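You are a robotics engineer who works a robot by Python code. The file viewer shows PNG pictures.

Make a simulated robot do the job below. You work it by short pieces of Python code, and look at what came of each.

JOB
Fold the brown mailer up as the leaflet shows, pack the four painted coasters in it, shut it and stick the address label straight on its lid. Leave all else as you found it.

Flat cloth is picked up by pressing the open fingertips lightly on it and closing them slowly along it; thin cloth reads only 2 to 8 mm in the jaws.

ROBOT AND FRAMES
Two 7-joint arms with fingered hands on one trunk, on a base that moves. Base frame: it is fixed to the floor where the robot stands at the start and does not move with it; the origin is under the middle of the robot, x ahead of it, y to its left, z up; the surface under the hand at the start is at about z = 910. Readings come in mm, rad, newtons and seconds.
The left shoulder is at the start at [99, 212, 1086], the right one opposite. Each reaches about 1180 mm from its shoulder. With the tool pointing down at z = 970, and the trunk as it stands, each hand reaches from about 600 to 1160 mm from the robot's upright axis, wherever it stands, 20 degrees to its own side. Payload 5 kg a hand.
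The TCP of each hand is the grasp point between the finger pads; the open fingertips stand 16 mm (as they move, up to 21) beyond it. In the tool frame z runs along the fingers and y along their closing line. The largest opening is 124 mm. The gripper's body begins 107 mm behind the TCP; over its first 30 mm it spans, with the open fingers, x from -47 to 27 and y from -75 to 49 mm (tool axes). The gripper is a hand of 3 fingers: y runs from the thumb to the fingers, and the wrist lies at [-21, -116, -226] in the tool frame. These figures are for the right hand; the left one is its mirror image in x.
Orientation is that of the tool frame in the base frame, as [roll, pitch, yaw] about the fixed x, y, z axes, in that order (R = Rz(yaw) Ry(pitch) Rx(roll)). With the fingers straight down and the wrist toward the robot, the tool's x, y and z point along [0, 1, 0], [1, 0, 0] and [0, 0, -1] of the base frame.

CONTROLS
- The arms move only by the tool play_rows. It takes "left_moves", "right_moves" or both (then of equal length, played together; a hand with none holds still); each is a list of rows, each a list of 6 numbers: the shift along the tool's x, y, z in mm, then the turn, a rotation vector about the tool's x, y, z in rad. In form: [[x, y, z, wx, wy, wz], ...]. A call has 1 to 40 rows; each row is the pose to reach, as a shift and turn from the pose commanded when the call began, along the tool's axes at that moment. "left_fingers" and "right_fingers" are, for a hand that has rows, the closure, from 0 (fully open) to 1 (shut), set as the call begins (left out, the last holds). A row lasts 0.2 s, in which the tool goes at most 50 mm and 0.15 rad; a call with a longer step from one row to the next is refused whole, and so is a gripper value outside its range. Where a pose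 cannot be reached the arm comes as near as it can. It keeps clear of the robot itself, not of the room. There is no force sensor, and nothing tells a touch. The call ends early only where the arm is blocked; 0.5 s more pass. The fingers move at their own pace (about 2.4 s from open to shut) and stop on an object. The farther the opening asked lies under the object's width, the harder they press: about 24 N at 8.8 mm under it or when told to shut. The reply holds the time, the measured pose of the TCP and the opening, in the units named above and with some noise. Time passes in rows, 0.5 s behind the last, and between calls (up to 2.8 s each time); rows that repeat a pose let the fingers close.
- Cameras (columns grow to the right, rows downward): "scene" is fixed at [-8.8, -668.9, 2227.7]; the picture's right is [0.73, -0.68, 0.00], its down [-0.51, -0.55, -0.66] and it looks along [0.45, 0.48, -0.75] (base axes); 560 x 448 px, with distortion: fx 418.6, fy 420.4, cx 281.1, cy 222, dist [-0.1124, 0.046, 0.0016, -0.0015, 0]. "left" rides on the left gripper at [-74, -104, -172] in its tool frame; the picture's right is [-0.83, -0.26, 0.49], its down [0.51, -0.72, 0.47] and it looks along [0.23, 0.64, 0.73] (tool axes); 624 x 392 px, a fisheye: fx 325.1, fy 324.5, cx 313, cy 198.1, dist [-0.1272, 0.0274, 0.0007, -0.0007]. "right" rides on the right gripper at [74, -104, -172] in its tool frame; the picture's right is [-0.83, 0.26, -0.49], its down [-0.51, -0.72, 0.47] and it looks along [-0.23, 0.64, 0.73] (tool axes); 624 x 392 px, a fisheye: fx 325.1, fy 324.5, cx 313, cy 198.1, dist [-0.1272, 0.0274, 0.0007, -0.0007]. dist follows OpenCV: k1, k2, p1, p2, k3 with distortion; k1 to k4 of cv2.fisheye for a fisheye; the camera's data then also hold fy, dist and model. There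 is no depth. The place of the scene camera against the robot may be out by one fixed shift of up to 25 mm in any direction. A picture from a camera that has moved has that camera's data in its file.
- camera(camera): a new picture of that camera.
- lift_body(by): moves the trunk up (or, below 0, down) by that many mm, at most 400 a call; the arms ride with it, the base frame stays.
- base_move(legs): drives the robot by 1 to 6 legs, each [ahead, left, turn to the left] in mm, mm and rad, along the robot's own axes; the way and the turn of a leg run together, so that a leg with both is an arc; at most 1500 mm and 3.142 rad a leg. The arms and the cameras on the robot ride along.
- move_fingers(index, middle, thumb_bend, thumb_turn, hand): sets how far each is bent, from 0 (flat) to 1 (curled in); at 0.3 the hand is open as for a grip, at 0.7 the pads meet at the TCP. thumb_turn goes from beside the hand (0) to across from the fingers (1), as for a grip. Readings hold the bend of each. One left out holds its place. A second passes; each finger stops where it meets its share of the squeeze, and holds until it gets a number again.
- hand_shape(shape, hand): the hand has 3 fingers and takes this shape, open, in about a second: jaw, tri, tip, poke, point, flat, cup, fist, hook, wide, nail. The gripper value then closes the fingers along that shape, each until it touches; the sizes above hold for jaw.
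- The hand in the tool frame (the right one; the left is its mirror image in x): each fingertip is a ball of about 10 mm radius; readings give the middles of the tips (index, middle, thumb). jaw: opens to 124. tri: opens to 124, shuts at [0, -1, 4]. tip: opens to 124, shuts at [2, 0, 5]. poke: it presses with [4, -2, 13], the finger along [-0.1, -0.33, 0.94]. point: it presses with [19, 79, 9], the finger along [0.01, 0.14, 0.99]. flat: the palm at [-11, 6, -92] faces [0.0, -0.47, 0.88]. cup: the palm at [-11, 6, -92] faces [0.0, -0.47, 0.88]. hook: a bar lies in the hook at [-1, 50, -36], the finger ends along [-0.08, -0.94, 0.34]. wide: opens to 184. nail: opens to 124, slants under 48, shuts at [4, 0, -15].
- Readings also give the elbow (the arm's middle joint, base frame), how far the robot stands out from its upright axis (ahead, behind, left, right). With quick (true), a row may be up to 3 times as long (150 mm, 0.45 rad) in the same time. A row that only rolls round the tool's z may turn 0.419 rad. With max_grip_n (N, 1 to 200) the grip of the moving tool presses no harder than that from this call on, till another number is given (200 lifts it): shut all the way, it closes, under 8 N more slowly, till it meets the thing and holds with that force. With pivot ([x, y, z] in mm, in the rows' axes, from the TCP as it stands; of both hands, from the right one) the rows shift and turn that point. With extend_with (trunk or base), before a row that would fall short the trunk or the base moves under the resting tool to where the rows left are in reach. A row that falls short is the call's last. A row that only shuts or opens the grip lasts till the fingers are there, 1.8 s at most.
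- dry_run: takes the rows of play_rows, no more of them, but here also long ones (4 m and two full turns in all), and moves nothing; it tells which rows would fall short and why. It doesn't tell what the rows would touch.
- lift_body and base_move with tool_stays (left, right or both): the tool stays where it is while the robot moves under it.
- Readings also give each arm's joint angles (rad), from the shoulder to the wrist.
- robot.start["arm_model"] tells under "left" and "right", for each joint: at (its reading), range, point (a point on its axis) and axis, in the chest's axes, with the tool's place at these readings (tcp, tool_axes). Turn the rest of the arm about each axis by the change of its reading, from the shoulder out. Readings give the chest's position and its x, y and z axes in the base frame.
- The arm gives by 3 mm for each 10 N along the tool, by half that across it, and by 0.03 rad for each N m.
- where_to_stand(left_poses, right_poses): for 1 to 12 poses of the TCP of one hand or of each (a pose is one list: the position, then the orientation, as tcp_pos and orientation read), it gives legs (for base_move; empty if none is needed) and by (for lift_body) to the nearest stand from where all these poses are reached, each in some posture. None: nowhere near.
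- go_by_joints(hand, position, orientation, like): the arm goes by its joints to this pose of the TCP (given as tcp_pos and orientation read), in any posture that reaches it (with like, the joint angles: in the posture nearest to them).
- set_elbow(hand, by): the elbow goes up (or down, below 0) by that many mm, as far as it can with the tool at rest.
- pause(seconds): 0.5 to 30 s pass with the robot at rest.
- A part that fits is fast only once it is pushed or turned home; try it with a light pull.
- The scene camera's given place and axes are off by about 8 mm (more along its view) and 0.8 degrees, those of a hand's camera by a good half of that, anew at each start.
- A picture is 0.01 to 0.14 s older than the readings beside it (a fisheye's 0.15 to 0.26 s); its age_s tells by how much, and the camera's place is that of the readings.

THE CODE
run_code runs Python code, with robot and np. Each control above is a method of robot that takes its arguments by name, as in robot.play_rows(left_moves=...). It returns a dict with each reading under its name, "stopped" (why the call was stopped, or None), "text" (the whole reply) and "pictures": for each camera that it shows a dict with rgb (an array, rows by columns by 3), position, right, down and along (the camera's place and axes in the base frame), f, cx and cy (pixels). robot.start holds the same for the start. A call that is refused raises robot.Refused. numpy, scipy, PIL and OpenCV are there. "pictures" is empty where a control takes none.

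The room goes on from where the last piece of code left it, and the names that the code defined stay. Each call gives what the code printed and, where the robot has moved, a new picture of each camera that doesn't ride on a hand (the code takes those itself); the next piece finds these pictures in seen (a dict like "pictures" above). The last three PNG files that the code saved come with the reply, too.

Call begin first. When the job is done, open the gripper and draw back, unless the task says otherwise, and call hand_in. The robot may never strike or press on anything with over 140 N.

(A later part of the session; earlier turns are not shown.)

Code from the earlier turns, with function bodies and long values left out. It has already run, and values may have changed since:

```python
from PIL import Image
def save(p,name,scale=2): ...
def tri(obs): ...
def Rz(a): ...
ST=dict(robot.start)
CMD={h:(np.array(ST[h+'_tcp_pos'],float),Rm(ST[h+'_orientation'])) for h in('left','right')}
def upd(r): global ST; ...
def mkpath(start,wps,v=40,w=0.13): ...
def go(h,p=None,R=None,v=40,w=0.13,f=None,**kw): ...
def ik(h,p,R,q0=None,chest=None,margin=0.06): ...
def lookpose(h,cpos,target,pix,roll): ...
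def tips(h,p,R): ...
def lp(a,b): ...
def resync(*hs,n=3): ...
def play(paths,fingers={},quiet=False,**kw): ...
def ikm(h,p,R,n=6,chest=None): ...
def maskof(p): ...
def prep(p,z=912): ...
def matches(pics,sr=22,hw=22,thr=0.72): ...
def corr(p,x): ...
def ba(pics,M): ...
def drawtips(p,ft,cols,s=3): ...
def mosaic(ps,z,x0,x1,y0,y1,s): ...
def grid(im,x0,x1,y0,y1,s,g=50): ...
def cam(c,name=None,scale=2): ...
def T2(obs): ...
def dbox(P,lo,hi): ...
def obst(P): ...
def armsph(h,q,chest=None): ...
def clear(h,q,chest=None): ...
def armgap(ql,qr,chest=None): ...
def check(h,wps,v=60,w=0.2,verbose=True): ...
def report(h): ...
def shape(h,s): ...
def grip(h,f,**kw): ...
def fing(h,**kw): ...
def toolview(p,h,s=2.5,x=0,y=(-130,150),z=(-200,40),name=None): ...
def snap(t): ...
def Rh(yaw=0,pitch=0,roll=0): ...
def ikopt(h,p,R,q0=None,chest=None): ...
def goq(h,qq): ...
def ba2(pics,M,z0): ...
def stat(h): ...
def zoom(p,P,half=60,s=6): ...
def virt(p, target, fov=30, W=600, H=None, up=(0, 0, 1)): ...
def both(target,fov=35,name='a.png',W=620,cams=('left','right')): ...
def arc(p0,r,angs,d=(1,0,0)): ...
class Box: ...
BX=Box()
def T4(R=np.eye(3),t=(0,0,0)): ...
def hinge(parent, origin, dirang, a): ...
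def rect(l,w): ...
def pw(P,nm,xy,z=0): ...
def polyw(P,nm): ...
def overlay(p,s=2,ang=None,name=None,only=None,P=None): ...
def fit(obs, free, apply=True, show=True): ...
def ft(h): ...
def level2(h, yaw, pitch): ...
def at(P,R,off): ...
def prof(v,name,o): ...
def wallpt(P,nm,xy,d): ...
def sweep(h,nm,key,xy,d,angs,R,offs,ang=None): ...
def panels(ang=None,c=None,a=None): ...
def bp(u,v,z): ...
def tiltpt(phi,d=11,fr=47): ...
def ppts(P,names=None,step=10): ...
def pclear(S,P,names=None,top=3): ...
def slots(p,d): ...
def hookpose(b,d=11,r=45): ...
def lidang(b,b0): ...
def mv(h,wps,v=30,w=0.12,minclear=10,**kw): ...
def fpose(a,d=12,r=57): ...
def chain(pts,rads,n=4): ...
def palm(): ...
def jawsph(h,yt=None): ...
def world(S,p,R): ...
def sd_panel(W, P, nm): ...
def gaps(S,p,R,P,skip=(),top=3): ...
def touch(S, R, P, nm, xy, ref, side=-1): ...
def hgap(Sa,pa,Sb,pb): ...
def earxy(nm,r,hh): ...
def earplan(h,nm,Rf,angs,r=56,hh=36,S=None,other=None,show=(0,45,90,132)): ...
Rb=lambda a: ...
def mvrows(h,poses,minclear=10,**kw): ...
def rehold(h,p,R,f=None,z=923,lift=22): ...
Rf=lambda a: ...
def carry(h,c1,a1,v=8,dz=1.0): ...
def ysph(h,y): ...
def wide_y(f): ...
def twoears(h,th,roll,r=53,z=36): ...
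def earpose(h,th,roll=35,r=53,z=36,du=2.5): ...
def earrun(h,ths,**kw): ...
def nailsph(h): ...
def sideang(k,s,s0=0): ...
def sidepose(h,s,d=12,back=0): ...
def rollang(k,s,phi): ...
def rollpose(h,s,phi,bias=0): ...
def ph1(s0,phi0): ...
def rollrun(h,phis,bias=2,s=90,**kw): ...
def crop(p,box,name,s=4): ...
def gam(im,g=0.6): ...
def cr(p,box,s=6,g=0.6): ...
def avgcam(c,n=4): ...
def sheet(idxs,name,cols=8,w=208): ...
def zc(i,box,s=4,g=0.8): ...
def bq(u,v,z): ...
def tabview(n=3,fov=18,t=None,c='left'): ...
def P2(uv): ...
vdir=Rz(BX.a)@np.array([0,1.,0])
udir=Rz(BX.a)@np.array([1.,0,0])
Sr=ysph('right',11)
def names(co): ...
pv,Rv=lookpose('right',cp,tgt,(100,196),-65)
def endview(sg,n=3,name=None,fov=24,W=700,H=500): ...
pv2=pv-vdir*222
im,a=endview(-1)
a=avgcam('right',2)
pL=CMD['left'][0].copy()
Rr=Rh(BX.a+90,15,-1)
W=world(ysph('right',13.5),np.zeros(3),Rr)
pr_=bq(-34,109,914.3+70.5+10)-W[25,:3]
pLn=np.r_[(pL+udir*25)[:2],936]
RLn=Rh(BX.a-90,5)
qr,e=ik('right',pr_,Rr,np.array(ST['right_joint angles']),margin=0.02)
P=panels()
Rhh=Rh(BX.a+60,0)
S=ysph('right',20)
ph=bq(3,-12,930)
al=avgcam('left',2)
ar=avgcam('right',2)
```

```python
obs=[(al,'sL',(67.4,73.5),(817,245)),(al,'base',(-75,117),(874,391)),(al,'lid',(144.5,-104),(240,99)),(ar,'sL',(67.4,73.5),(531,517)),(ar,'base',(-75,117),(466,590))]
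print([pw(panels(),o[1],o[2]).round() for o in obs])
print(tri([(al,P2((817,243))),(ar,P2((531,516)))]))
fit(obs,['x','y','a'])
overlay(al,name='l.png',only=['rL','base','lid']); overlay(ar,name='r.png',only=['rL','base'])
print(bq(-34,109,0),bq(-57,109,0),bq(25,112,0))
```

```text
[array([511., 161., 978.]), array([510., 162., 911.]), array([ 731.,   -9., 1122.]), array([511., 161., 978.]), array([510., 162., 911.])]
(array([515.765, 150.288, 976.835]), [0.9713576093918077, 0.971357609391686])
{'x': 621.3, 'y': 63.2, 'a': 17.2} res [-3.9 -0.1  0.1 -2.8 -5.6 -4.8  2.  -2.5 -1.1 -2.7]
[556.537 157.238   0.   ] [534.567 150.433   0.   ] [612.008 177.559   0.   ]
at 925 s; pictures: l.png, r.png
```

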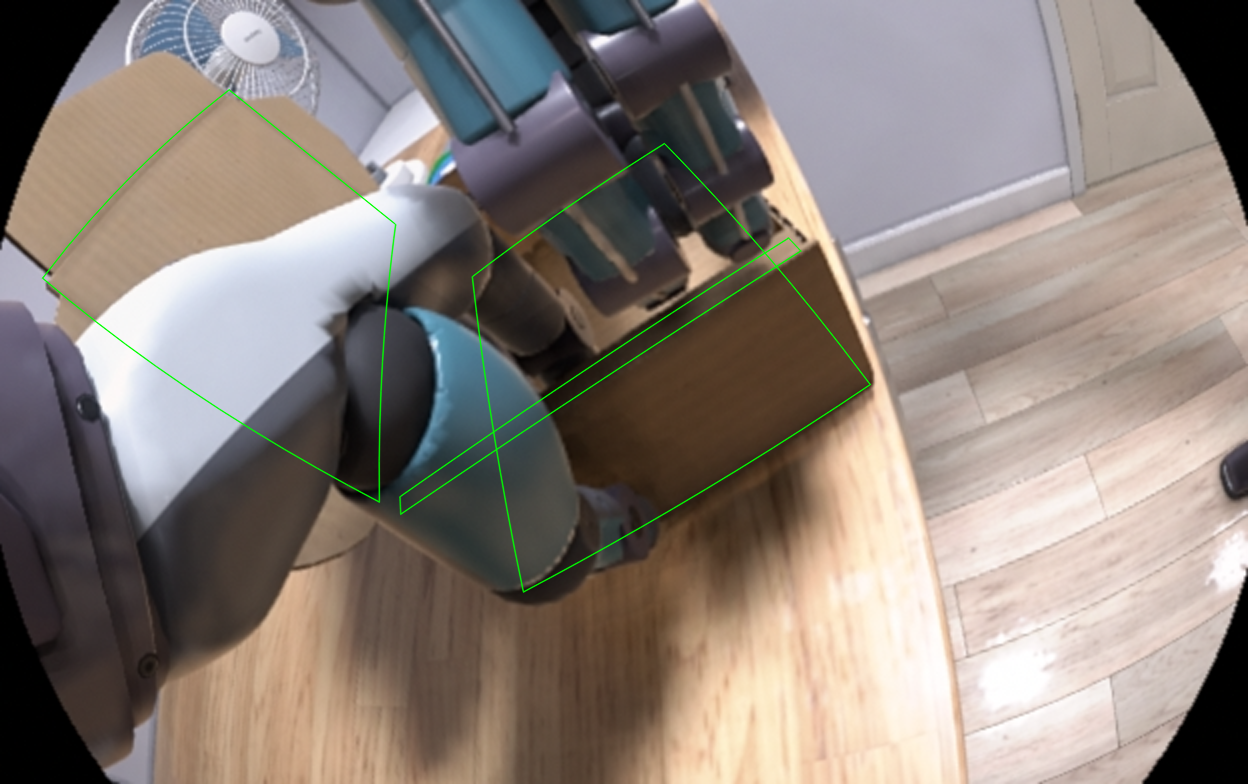

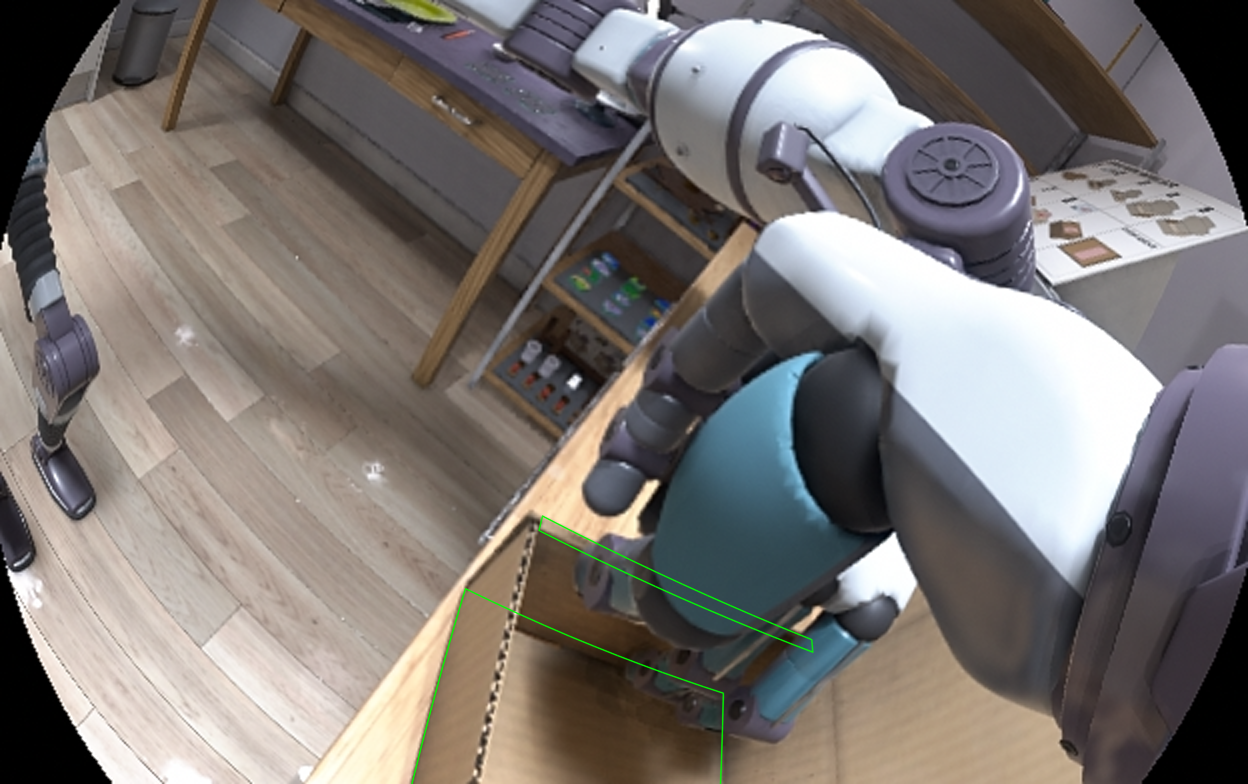

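```python
Rr=Rh(BX.a+90,15,-1); pr_=np.array([542.5,140.5,995.])
go('right',pr_+[0,0,6],Rr,v=3); print(stat('right'))
go('right',pr_+[0,0,-3],Rr,v=2); print(stat('right'))
al=avgcam('left',3); ar=avgcam('right',2)
Image.fromarray(np.vstack([zc(al,(260,80,460,210),6,0.6),zc(ar,(200,220,400,350),6,0.6)])).save('r.png')
```

```text
right: pos [ 543.   139.3 1000.4] err [ 0.5 -1.2 -0.6] rerr [ 0.1 -0.   0. ] w 10.4 clear ('coasters', 148, 8)
cmd [ 542.5  140.5 1001. ] err [ 0.5 -1.2 -0.6] tips [[531.1, 151.0, 998.8], [553.1, 157.6, 999.8], [547.5, 126.4, 994.2]] ft [[8.0, 13.8, 5.2], [-15.0, 13.8, 4.6], [-0.4, -14.8, 2.4]] rerr [ 0.1 -0.   0. ]
right: pos [542.3 139.5 993.4] err [-0.2 -1.   1.4] rerr [ 0.2 -0.   0. ] w 11.0 clear ('coasters', 144, 8)
cmd [542.5 140.5 992. ] err [-0.2 -1.   1.4] tips [[530.4, 151.2, 991.8], [552.2, 158.1, 992.7], [546.8, 126.6, 987.2]] ft [[8.0, 13.8, 5.2], [-14.9, 14.1, 4.8], [-0.4, -14.8, 2.4]] rerr [ 0.2 -0.   0. ]
at 927 s; pictures: scene, r.png
```

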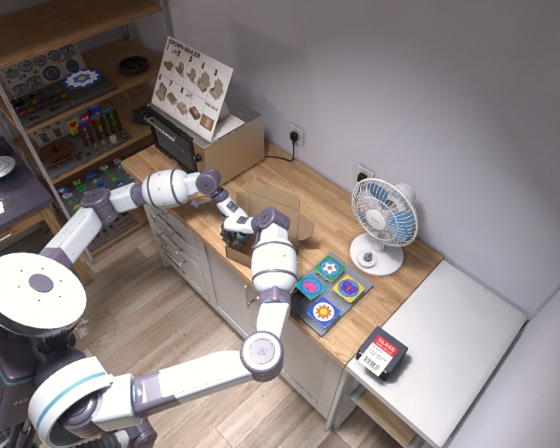

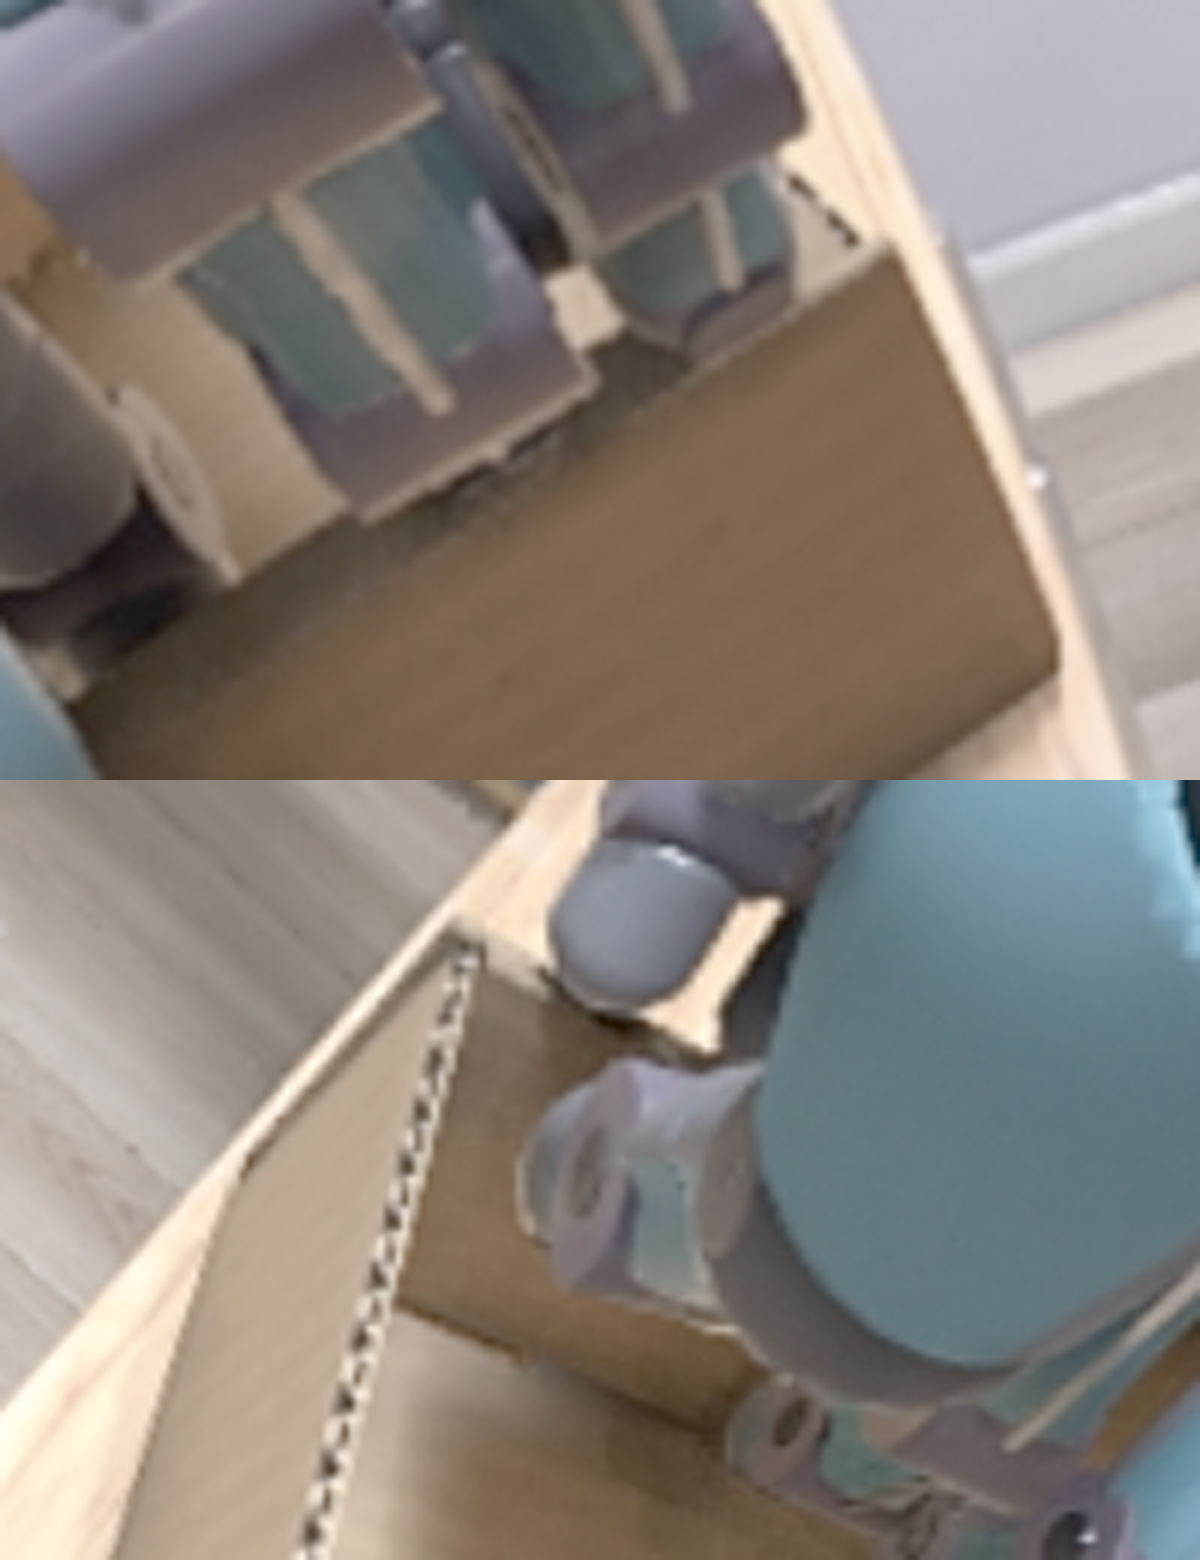

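```python
vdir=Rz(BX.a)@np.array([0,1.,0]); udir=Rz(BX.a)@np.array([1.,0,0])
go('right',pr_+[0,0,4],None,v=3,quiet=True)
pr_=pr_-vdir*4+udir*3
go('right',pr_+[0,0,4],None,v=2,quiet=True); go('right',pr_+[0,0,-3],None,v=2,quiet=True); print(stat('right'))
T_=bq(-34,106,914)
def tv(): return tabview(3,fov=14,t=T_,c='right')
ims=[tv()]
for z in [985,978]:
    go('right',np.r_[pr_[:2],z],None,v=2,quiet=True); print(stat('right')); ims.append(tv())
print(stat('left'))
Image.fromarray(np.hstack(ims)).save('r.png')
al=avgcam('left',3); Image.fromarray(zc(al,(260,80,460,210),6,0.6)).save('l.png')
```

```text
cmd [546.5 137.6 992. ] err [-0.  -0.9  1.6] tips [[534.6, 148.4, 992.1], [556.8, 154.6, 993.7], [550.9, 123.8, 987.4]] ft [[8.0, 13.8, 5.2], [-15.1, 13.6, 3.8], [-0.4, -14.8, 2.4]] rerr [ 0.1  0.1 -0. ]
cmd [546.5 137.6 985. ] err [-0.4 -1.2  9.3] tips [[533.7, 148.5, 993.1], [557.3, 153.9, 993.7], [550.5, 123.5, 988.0]] ft [[8.4, 14.3, 5.1], [-15.8, 12.8, 4.5], [-0.4, -14.8, 2.4]] rerr [ 0.7  0.1 -0.1]
cmd [546.5 137.6 978. ] err [-0.8 -1.5 15.8] tips [[532.7, 149.8, 993.3], [557.7, 154.7, 993.0], [550.1, 123.3, 987.3]] ft [[8.5, 16.1, 5.1], [-16.8, 13.5, 5.1], [-0.4, -14.8, 2.4]] rerr [ 1.2  0.4 -0.2]
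cmd [604.5 180.6 936. ] err [ 0.  -0.9  0.3] tips [[599.9, 162.3, 933.9], [622.8, 168.7, 935.7], [601.6, 186.8, 934.5]] ft [[-8.8, 15.4, 3.7], [15.0, 15.1, 1.9], [-1.0, -7.7, 1.1]] rerr [ 0.1  0.1 -0.1]
at 933 s; pictures: scene, r.png, l.png
```

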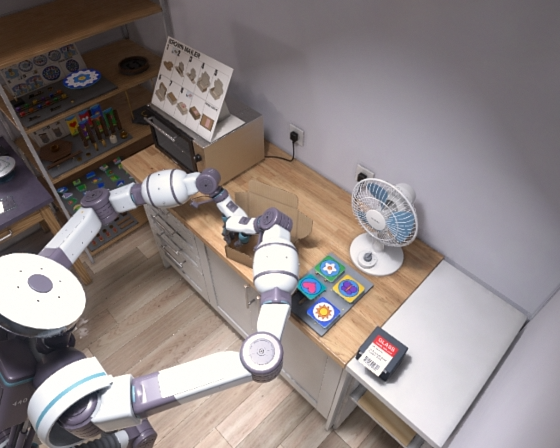

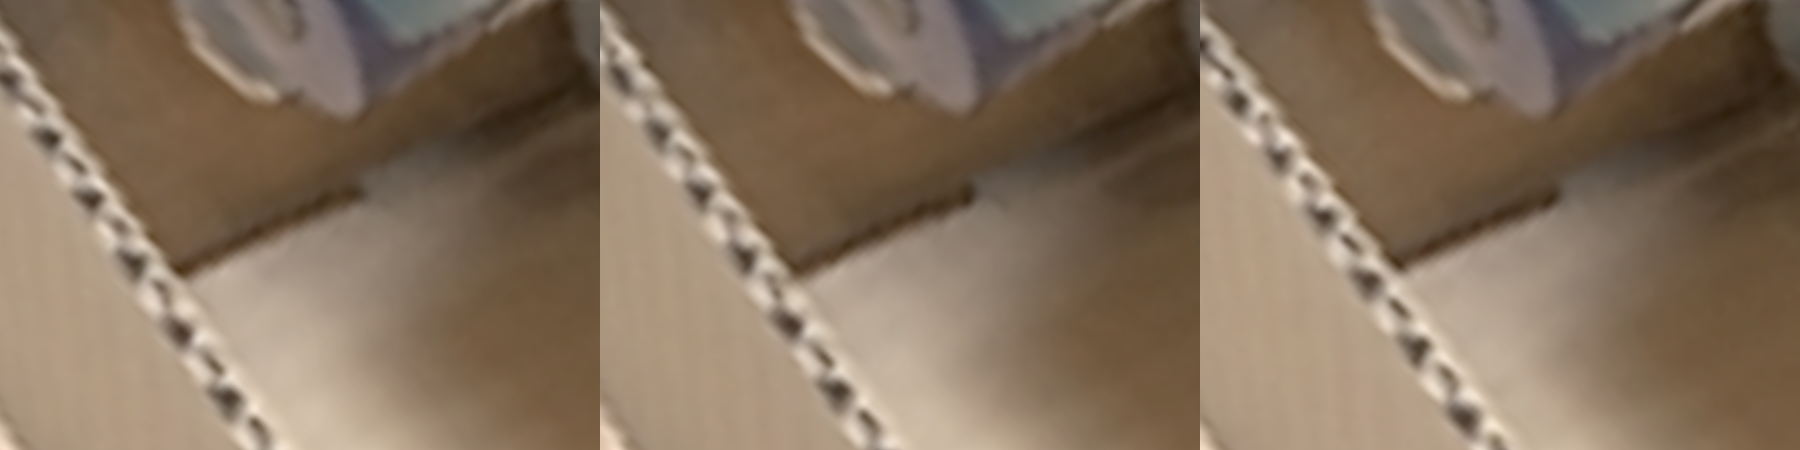

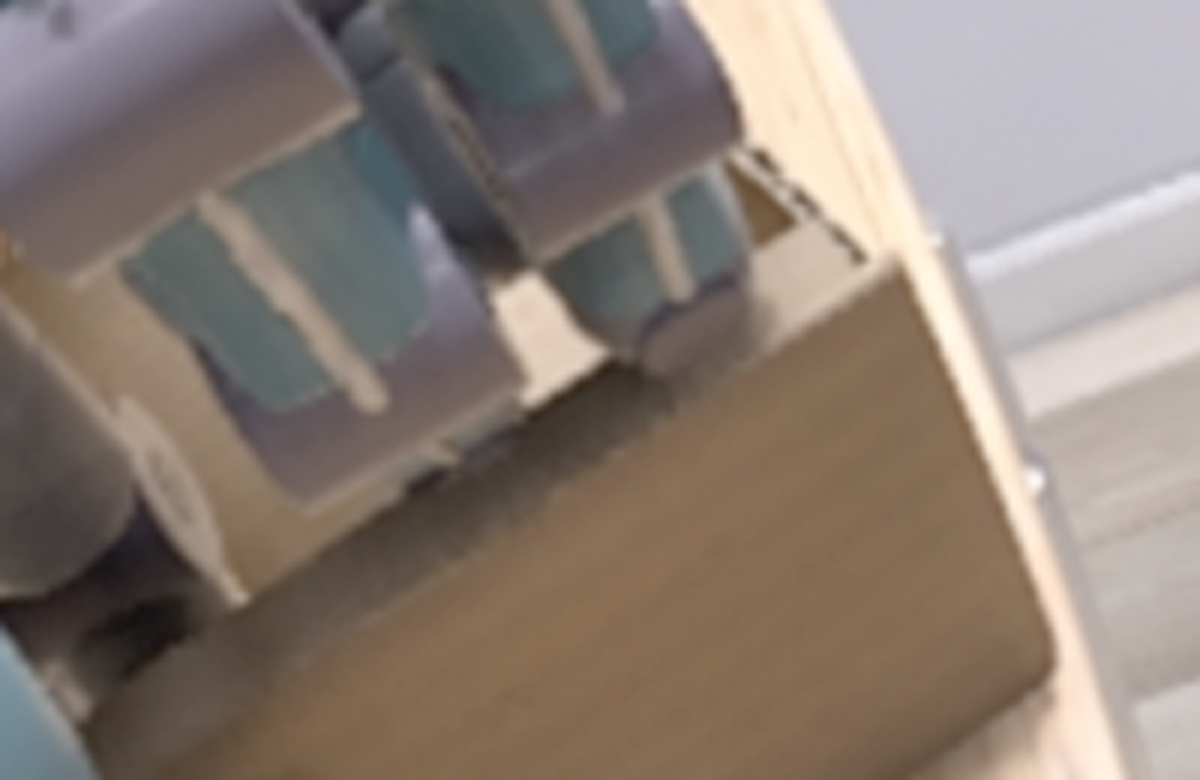

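```python
ims=[]
grip('left',1.0,max_grip_n=8); print(stat('right')); print(stat('left')); ims.append(tv())
robot.pause(seconds=2); r=upd(robot.pause(seconds=0.5)); print(stat('right'))
go('right',np.r_[pr_[:2],972],None,v=2,quiet=True); print(stat('right')); print(stat('left')); ims.append(tv())
upd(robot.pause(seconds=3)); print(stat('right')); ims.append(tv())
Image.fromarray(np.hstack(ims)).save('r.png')
al=avgcam('left',3); Image.fromarray(zc(al,(260,80,460,210),6,0.6)).save('l.png')
```

```text
left grip 1.0 [0.66, 0.67, 0.71, 1.0] [[-8.1, 16.1, 4.2], [14.5, 15.8, 2.7], [0.0, -9.3, 3.7]] 11.8
cmd [546.5 137.6 978. ] err [-0.7 -1.3 15.8] tips [[531.9, 149.0, 992.6], [556.3, 153.6, 993.1], [550.1, 123.5, 987.3]] ft [[9.7, 15.2, 5.5], [-15.0, 12.8, 4.7], [-0.4, -14.8, 2.4]] rerr [ 1.2  0.4 -0.4]
cmd [604.5 180.6 936. ] err [-1.5  0.1  0.3] tips [[599.3, 162.8, 933.5], [621.1, 168.9, 935.0], [600.7, 189.4, 931.8]] ft [[-8.1, 16.1, 4.2], [14.5, 15.8, 2.7], [0.0, -9.3, 3.7]] rerr [ 0.1 -0.   0.1]
cmd [546.5 137.6 978. ] err [-0.7 -1.3 16.1] tips [[533.5, 148.1, 993.3], [556.0, 154.6, 993.4], [550.1, 123.5, 987.6]] ft [[8.5, 14.0, 4.8], [-15.0, 13.8, 5.0], [-0.4, -14.8, 2.4]] rerr [ 1.3  0.4 -0.4]
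cmd [546.5 137.6 972. ] err [-0.6 -0.8 22.4] tips [[534.2, 148.8, 993.1], [557.3, 154.9, 993.2], [550.3, 124.0, 987.9]] ft [[7.8, 13.9, 5.3], [-16.1, 13.1, 5.4], [-0.4, -14.8, 2.4]] rerr [ 1.5  0.4 -0.3]
cmd [604.5 180.6 936. ] err [-2.3 -0.3  0.6] tips [[598.8, 161.2, 934.3], [621.7, 168.5, 935.4], [600.3, 189.7, 933.4]] ft [[-8.1, 17.4, 3.8], [15.9, 16.2, 2.7], [0.5, -9.8, 2.3]] rerr [-0.  -0.1 -0. ]
cmd [546.5 137.6 972. ] err [-0.4 -0.6 22.2] tips [[533.0, 148.7, 993.6], [556.9, 155.2, 994.6], [550.4, 124.2, 987.7]] ft [[9.2, 14.2, 4.7], [-15.5, 13.8, 4.0], [-0.4, -14.8, 2.4]] rerr [ 1.6  0.3 -0.4]
at 940 s; pictures: scene, r.png, l.png
```

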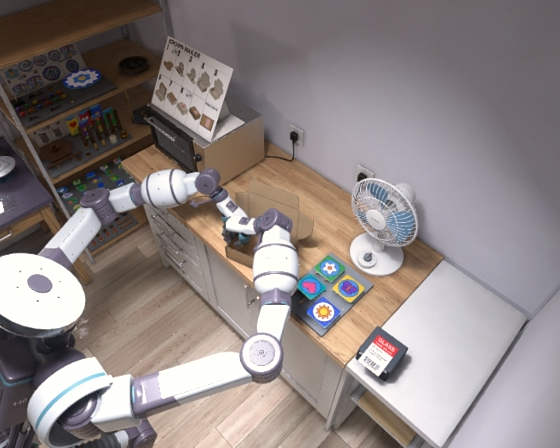

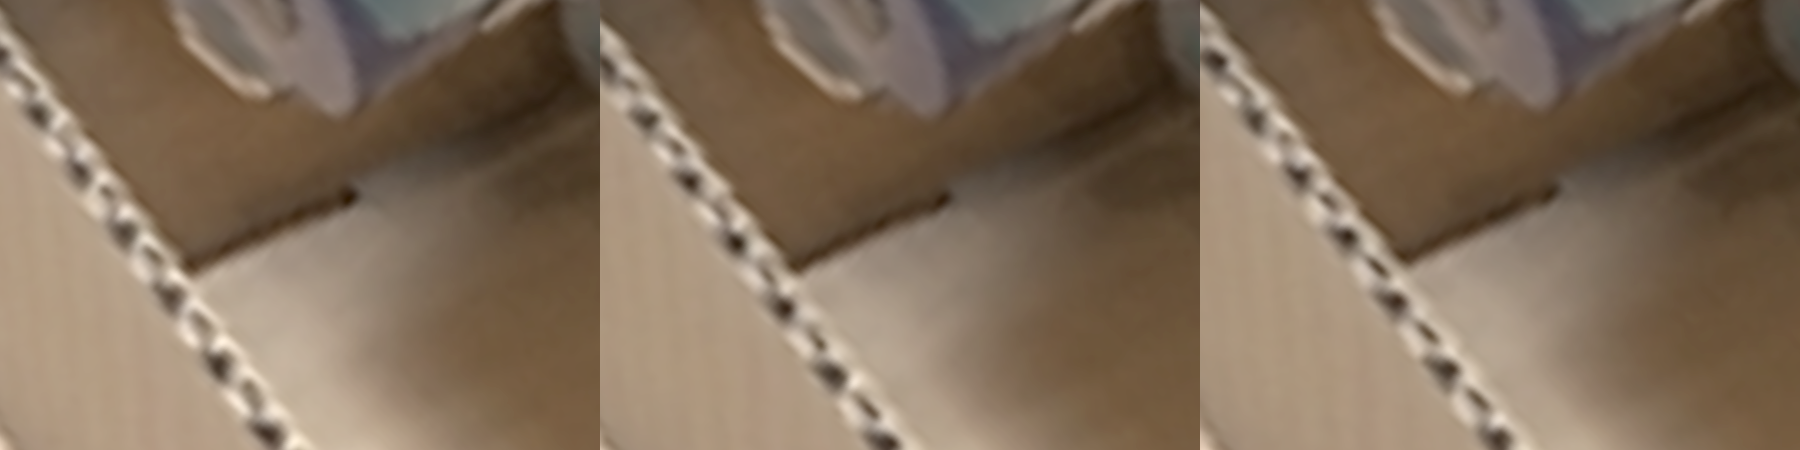

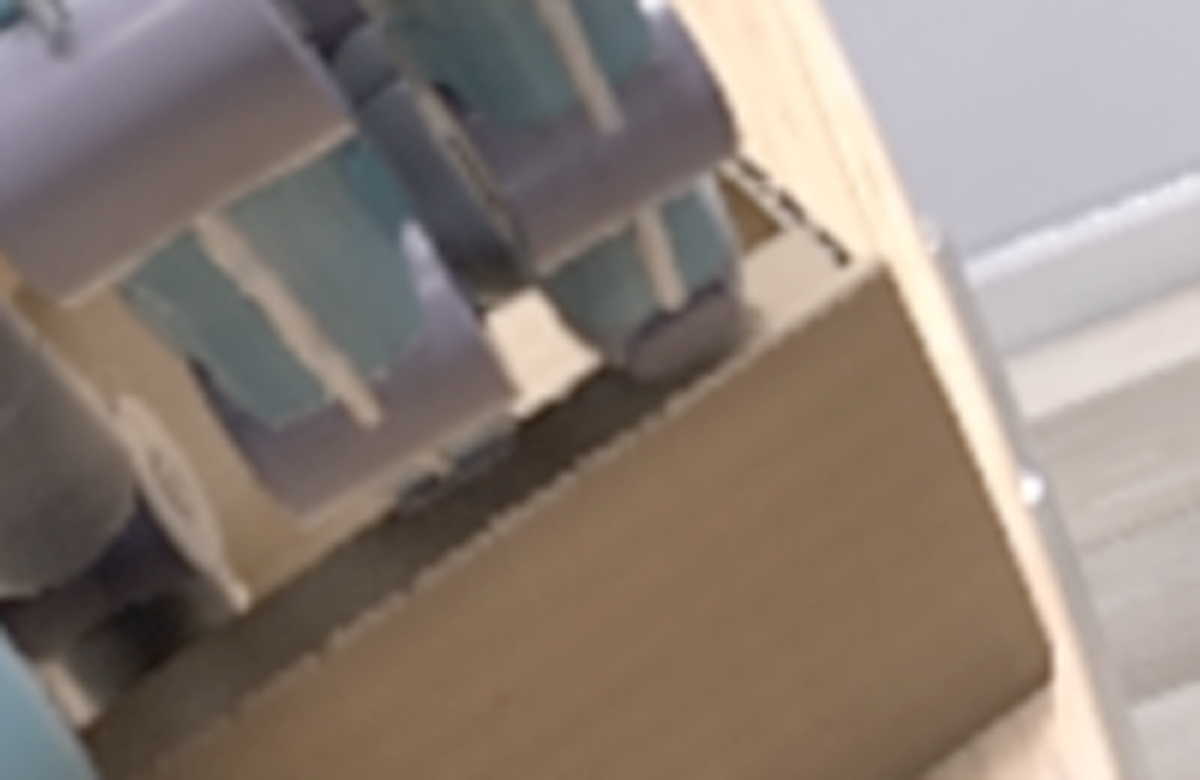

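```python
ims=[]
grip('left',0.72,max_grip_n=24); print(stat('right')); ims.append(tv())
al=avgcam('left',3); l1=zc(al,(260,80,460,210),4,0.6)
for i in range(3):
    upd(robot.pause(seconds=20)); print(stat('right'))
    if i!=1: ims.append(tv())
al=avgcam('left',3); l2=zc(al,(260,80,460,210),4,0.6)
Image.fromarray(np.hstack(ims)).save('r.png'); Image.fromarray(np.hstack([l1,l2])).save('l.png')
```

```text
left grip 0.72 [0.59, 0.59, 0.59, 1.0] [[-8.6, 27.2, 5.9], [16.3, 27.0, 4.6], [0.0, -28.0, 4.1]] 35.8
cmd [546.5 137.6 972. ] err [-0.9 -0.8 22.4] tips [[533.9, 148.9, 993.1], [557.0, 156.0, 994.6], [550.0, 124.0, 987.9]] ft [[7.8, 14.0, 5.4], [-16.4, 14.5, 4.5], [-0.4, -14.8, 2.4]] rerr [ 1.7  0.2 -0.3]
cmd [546.5 137.6 972. ] err [-1.  -1.1 22.7] tips [[533.8, 148.6, 993.4], [556.9, 155.7, 994.9], [549.9, 123.7, 988.2]] ft [[7.8, 14.0, 5.4], [-16.4, 14.5, 4.5], [-0.4, -14.8, 2.4]] rerr [ 1.7  0.1 -0.3]
cmd [546.5 137.6 972. ] err [-1.1 -0.8 22.3] tips [[532.9, 148.4, 993.6], [556.8, 156.0, 994.5], [549.7, 124.0, 987.8]] ft [[8.7, 13.9, 4.7], [-16.4, 14.5, 4.5], [-0.4, -14.8, 2.4]] rerr [ 1.6  0.2 -0.4]
cmd [546.5 137.6 972. ] err [-1.1 -1.8 22. ] tips [[532.9, 147.4, 993.2], [556.8, 155.0, 994.1], [549.8, 123.0, 987.5]] ft [[8.7, 13.9, 4.7], [-16.4, 14.5, 4.5], [-0.4, -14.8, 2.4]] rerr [ 1.4  0.2 -0.3]
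at 1002 s; pictures: scene, r.png, l.png
```

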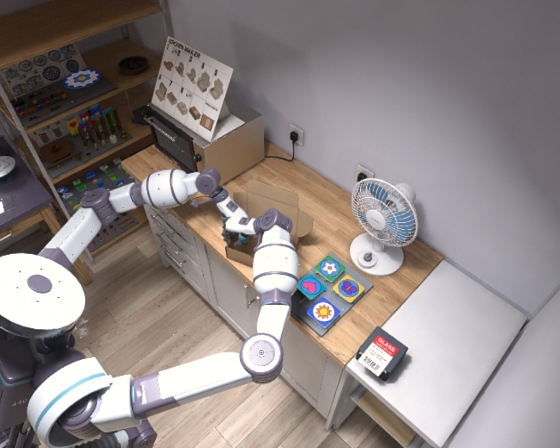

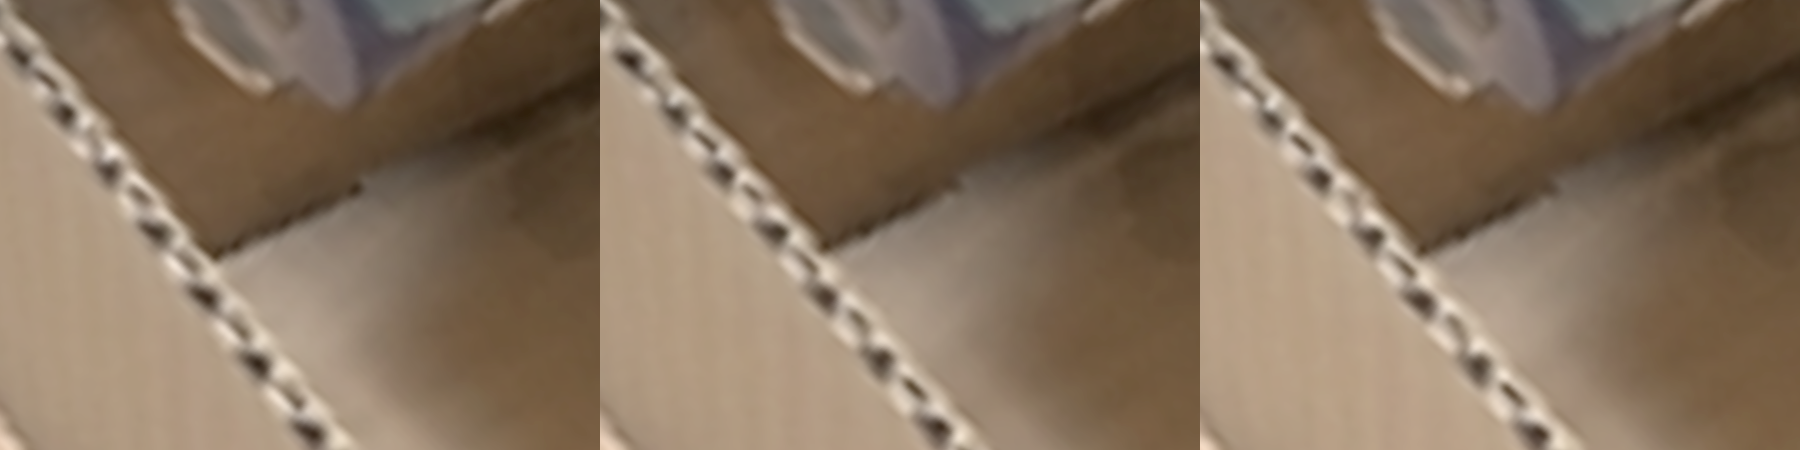

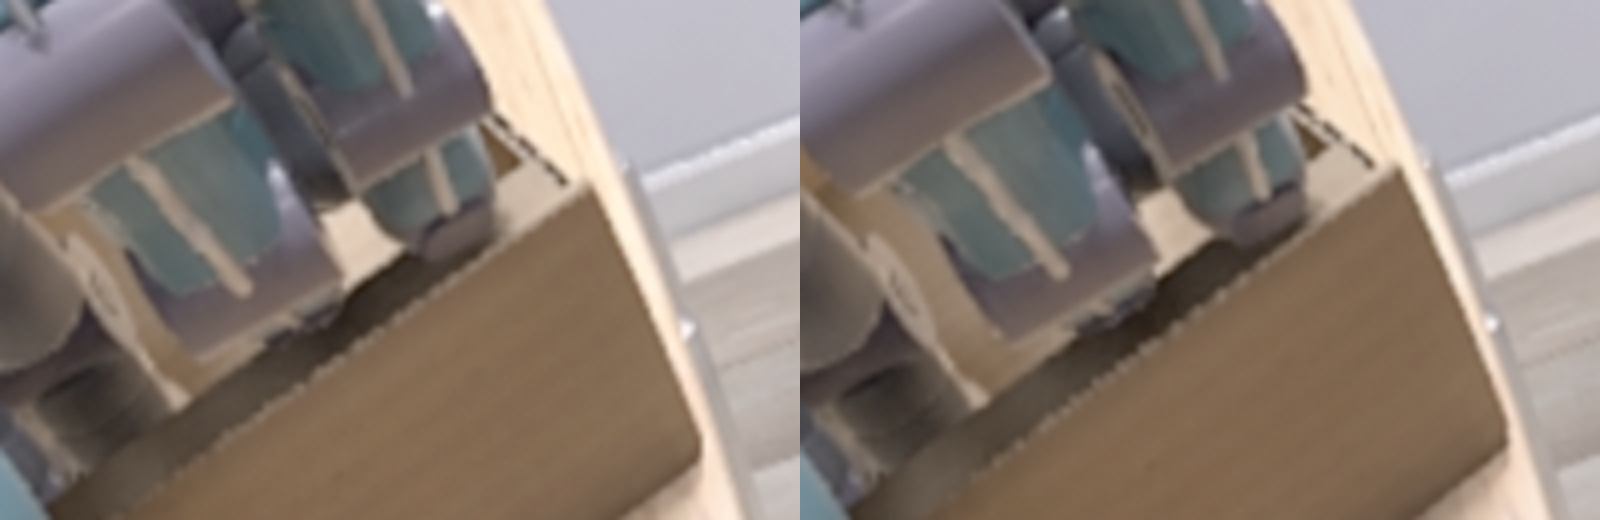

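```python
tgt=bq(-72,111,981); cp=bq(-72-120,112,984); pvL,RvL=lookpose('left',cp,tgt,(524,196),65)
Sl=ysph('left',27); Sr=jawsph('right'); P=panels(); qR=np.array(ST['right_joint angles']); q=np.array(ST['left_joint angles'])
cL=CMD['left']; up=cL[0]+np.array([0,0,62.])+vdir*3
wps=[(up,cL[1]),(up+vdir*60+[0,0,15],cL[1]),(np.array([540,300,1080.]),Rh(-45,20)),(np.array([500,310,1100.]),Rh(-5,45)),(pvL+[-30,25,25],RvL),(pvL,RvL)]
for p,R in mkpath(cL,wps,25,0.15):
    q,e=ik('left',p,R,q,margin=0.02); print(p.round(),round(e,1),hgap(Sl,(p,R),Sr,CMD['right']),armgap(q,qR),clear('left',q)[:2],gaps(Sl,p,R,P,top=1),q.round(1))
```

```text
[604. 182. 957.] 0.0 12 61 ('oven', 104) [(5, 'iL', 12)] [ 2.   0.6 -1.2  1.4  1.8 -1.2 -0.6]
[604. 182. 977.] 0.0 10 59 ('oven', 104) [(4, 'iL', 12)] [ 2.1  0.6 -1.2  1.4  1.8 -1.2 -0.6]
[604. 183. 998.] 0.0 13 60 ('oven', 105) [(11, 'iL', 12)] [ 2.1  0.6 -1.2  1.4  1.8 -1.3 -0.6]
[ 598.  203. 1003.] 0.0 14 78 ('oven', 103) [(10, 'rL', 12)] [ 2.1  0.7 -1.2  1.4  1.9 -1.3 -0.6]
[ 592.  222. 1008.] 0.0 18 97 ('oven', 101) [(20, 'rL', 25)] [ 2.1  0.7 -1.2  1.5  1.9 -1.3 -0.6]
[ 586.  241. 1013.] 0.0 25 115 ('oven', 94) [(37, 'rL', 25)] [ 2.1  0.7 -1.2  1.5  1.9 -1.3 -0.6]
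[ 577.  253. 1026.] 0.0 33 133 ('oven', 107) [(44, 'dustL', 22)] [ 2.1  0.8 -1.2  1.6  1.8 -1.2 -0.5]
[ 567.  264. 1040.] 0.0 44 152 ('oven', 122) [(49, 'dustL', 21)] [ 2.1  0.9 -1.1  1.6  1.8 -1.1 -0.4]
[ 558.  276. 1053.] 0.0 57 170 ('oven', 135) [(57, 'dustL', 17)] [ 2.1  0.9 -1.1  1.7  1.8 -1.1 -0.3]
[ 549.  288. 1067.] 0.0 72 189 ('oven', 152) [(70, 'dustL', 19)] [ 2.1  1.  -1.1  1.8  1.7 -1.  -0.1]
[ 540.  300. 1080.] 0.0 88 208 ('oven', 162) [(86, 'dustL', 21)] [ 2.1  1.1 -1.1  1.9  1.6 -0.9  0. ]
[ 533.  302. 1083.] 0.0 92 212 ('oven', 177) [(95, 'dustL', 21)] [ 2.1  1.1 -1.1  2.   1.4 -0.9  0.2]
[ 527.  303. 1087.] 0.0 97 216 ('oven', 193) [(106, 'dustL', 22)] [ 2.   1.1 -1.1  2.1  1.2 -0.9  0.5]
[ 520.  305. 1090.] 0.0 103 219 ('oven', 209) [(116, 'dustL', 25)] [ 2.   1.2 -1.1  2.2  1.  -0.9  0.7]
[ 513.  307. 1093.] 0.0 108 221 ('oven', 225) [(124, 'dustL', 12)] [ 1.9  1.2 -1.   2.2  0.7 -1.   0.9]
[ 507.  308. 1097.] 0.0 115 222 ('counter', 240) [(131, 'dustL', 12)] [ 1.9  1.1 -1.   2.3  0.5 -1.1  1.1]
[ 500.  310. 1100.] 0.0 121 223 ('counter', 241) [(139, 'dustL', 12)] [ 1.9  1.1 -1.   2.4  0.4 -1.2  1.2]
[ 501.  305. 1102.] 0.0 117 208 ('counter', 240) [(137, 'dustL', 12)] [ 1.9  1.  -1.1  2.4  0.2 -1.3  1.2]
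[ 501.  299. 1105.] 0.0 112 192 ('counter', 237) [(135, 'dustL', 12)] [ 1.9  1.  -1.1  2.4  0.1 -1.5  1.1]
[ 502.  294. 1107.] 0.0 107 177 ('counter', 231) [(134, 'dustL', 12)] [ 1.9  0.9 -1.2  2.4 -0.  -1.6  1. ]
[ 502.  288. 1109.] 0.0 102 162 ('counter', 214) [(133, 'dustL', 12)] [ 1.9  0.9 -1.3  2.4 -0.2 -1.7  0.9]
[ 503.  283. 1112.] 0.0 96 147 ('counter', 190) [(132, 'dustL', 12)] [ 2.   0.8 -1.3  2.3 -0.3 -1.8  0.9]
[ 503.  277. 1114.] 0.0 89 132 ('counter', 165) [(131, 'dustL', 12)] [ 2.   0.8 -1.4  2.3 -0.5 -1.8  0.8]
[ 504.  272. 1116.] 0.0 79 119 ('counter', 139) [(121, 'sL', 53)] [ 2.   0.7 -1.5  2.3 -0.6 -1.9  0.7]
[ 519.  259. 1104.] 0.0 57 99 ('counter', 120) [(106, 'sL', 53)] [ 2.   0.7 -1.5  2.2 -0.6 -1.9  0.7]
[ 534.  247. 1091.] 0.0 35 81 ('counter', 100) [(93, 'sL', 53)] [ 2.   0.6 -1.5  2.2 -0.6 -1.9  0.7]
at 1002 s; pictures: none, as the robot has not moved
```

```python
up=cL[0]+np.array([0,0,66.])+udir*5
mv('left',[(up,cL[1])],v=8,quiet=True)
mv('left',[(up+vdir*60+[0,0,12],cL[1]),(np.array([540,300,1080.]),Rh(-45,20)),(np.array([500,310,1100.]),Rh(-5,45)),(pvL+[-30,25,25],RvL)],v=25,f=0.9)
mv('left',[(pvL,RvL)],v=15)
print(np.round(ST['left_joint angles'],1))
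def endv(c,sg,n=3,fov=24,W=700,H=500):
    a=avgcam(c,n); vv=virt(a,bq(-72,111*sg,981),fov=fov,W=W,H=H); return gam(vv['rgb'],0.7),a
e1,a=endv('left',1); Image.fromarray(e1).save('l.png'); save(a,'l2.png')
```

```text
left: pos [ 501.7  268.7 1116.3] err [-2.3 -3.1  0.1] rerr [-0.1 -0.2 -0.1] w 12.0 clear ('counter', 140, 13)
left: pos [ 533.6  244.8 1090.7] err [-0.4 -2.  -0.5] rerr [-0.1 -0.2 -0.1] w 12.0 clear ('counter', 100, 13)
[ 1.9  0.6 -1.4  2.2 -0.7 -1.8  0.6]
at 1011 s; pictures: scene, l.png, l2.png
```

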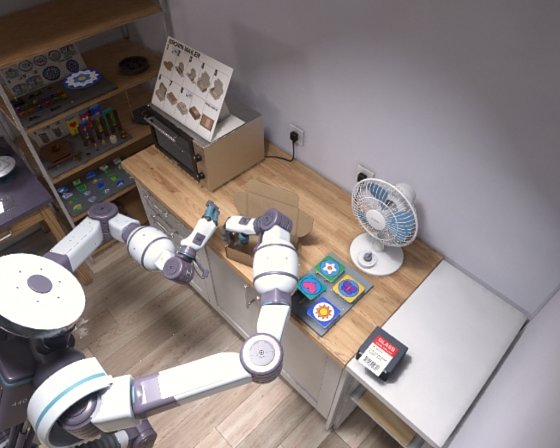

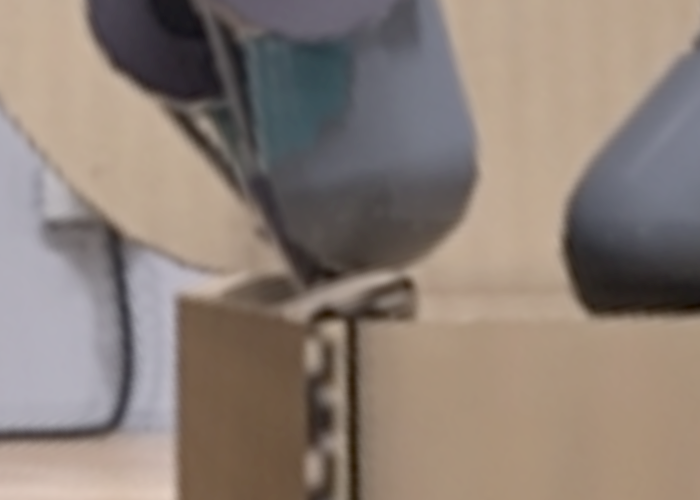

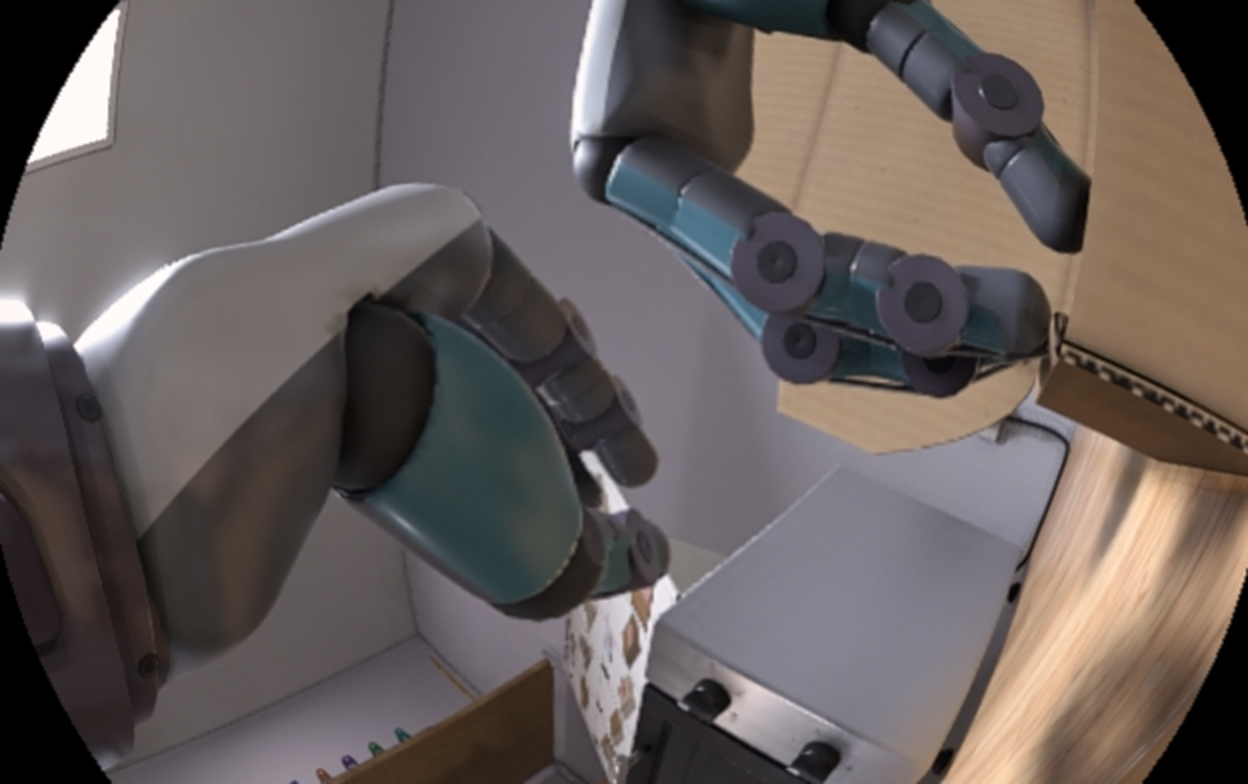

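```python
def ev(): return endv('left',1,n=2,fov=16,W=560,H=420)[0]
ims=[ev()]
go('right',np.r_[pr_[:2],987],None,v=3,quiet=True); print(stat('right')); ims.append(ev())
# pivot about the tip balls
p,R=CMD['right']; tip=np.array([-3,13.8,5.]); c=p+R@tip
R2=Rh(BX.a+90,33,-1); p2=c-R2@tip-vdir*1.0
print(gaps(ysph('right',13.8),p2+[0,0,6],R2,panels(),top=4))
mv('right',[(p2,R2)],v=5,w=0.04); ims.append(ev())
go('right',p2+[0,0,-8],None,v=2,quiet=True); print(stat('right')); ims.append(ev())
Image.fromarray(np.vstack([np.hstack(ims[:2]),np.hstack(ims[2:])])).save('l.png')
```

```text
cmd [546.5 137.6 987. ] err [-0.  -2.1  6.2] tips [[535.4, 147.6, 992.0], [557.9, 154.5, 992.6], [550.9, 122.6, 986.9]] ft [[7.2, 13.9, 5.1], [-16.4, 14.1, 4.9], [-0.4, -14.8, 2.4]] rerr [ 0.8  0.2 -0.2]
[(1, 'iL', 12), (1, 'rL', 12), (4, 'sL', 12), (5, 'eFL', 12)]
right: pos [546.6 135.  988.3] err [-0.1 -1.9  5.9] rerr [ 0.2 -0.1 -0.2] w 9.6 clear ('coasters', 74, 9)
cmd [546.7 136.9 974.4] err [ 1.1 -2.8 13. ] tips [[536.4, 146.4, 992.0], [558.3, 155.6, 992.6], [551.5, 123.8, 977.2]] ft [[7.3, 15.1, 4.5], [-16.3, 17.3, 5.8], [-0.4, -14.8, 2.4]] rerr [ 1.  -0.   0.1]
at 1016 s; pictures: scene, l.png
```

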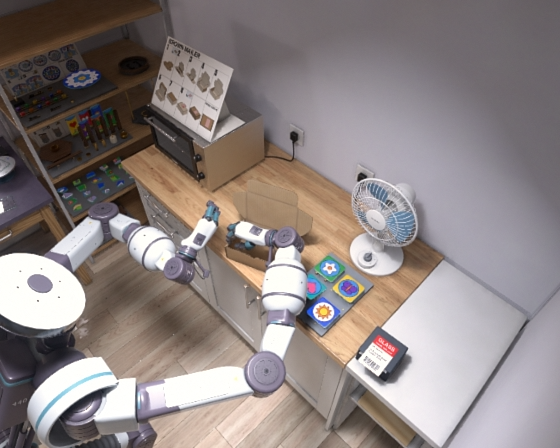

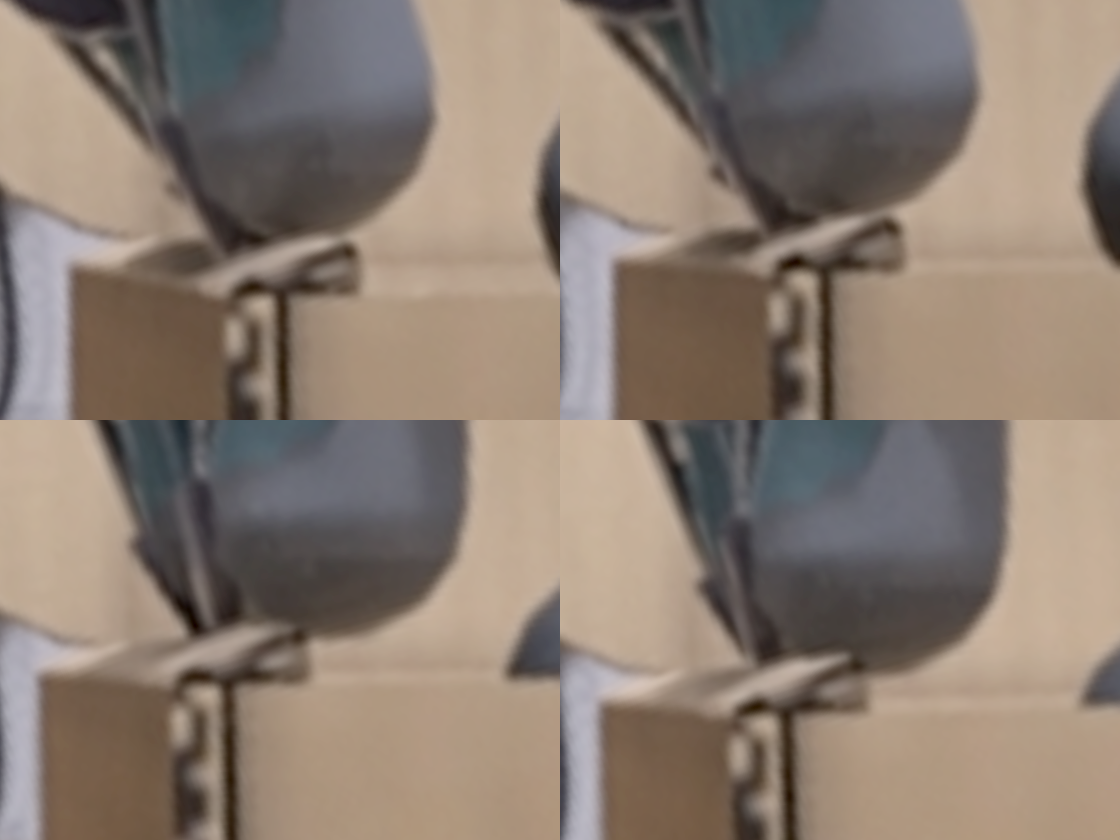

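```python
ims=[]
go('right',p2+[0,0,2],None,v=2,quiet=True); go('right',p2+[0,0,9],None,v=2,quiet=True); upd(robot.pause(seconds=1)); print(stat('right')); ims.append(ev())
p3=p2-vdir*4.5
go('right',p3+[0,0,8],None,v=2,quiet=True); print(stat('right')); ims.append(ev())
Image.fromarray(np.hstack(ims)).save('l.png')
ar=avgcam('right',2); save(ar,'r.png')
```

```text
cmd [546.7 136.9 991.4] err [ 0.4 -1.3  0.3] tips [[533.9, 146.5, 995.0], [558.6, 155.1, 995.3], [550.8, 125.1, 981.6]] ft [[9.4, 13.8, 4.9], [-16.7, 14.7, 5.5], [-0.4, -14.8, 2.4]] rerr [-0.1  0.   0.2]
cmd [548.1 132.6 990.4] err [ 0.6 -0.9  1. ] tips [[535.5, 142.6, 994.7], [560.2, 151.2, 995.0], [552.4, 121.2, 981.3]] ft [[9.4, 13.8, 4.9], [-16.7, 14.7, 5.5], [-0.4, -14.8, 2.4]] rerr [-0.1  0.   0.2]
at 1021 s; pictures: scene, l.png, r.png
```

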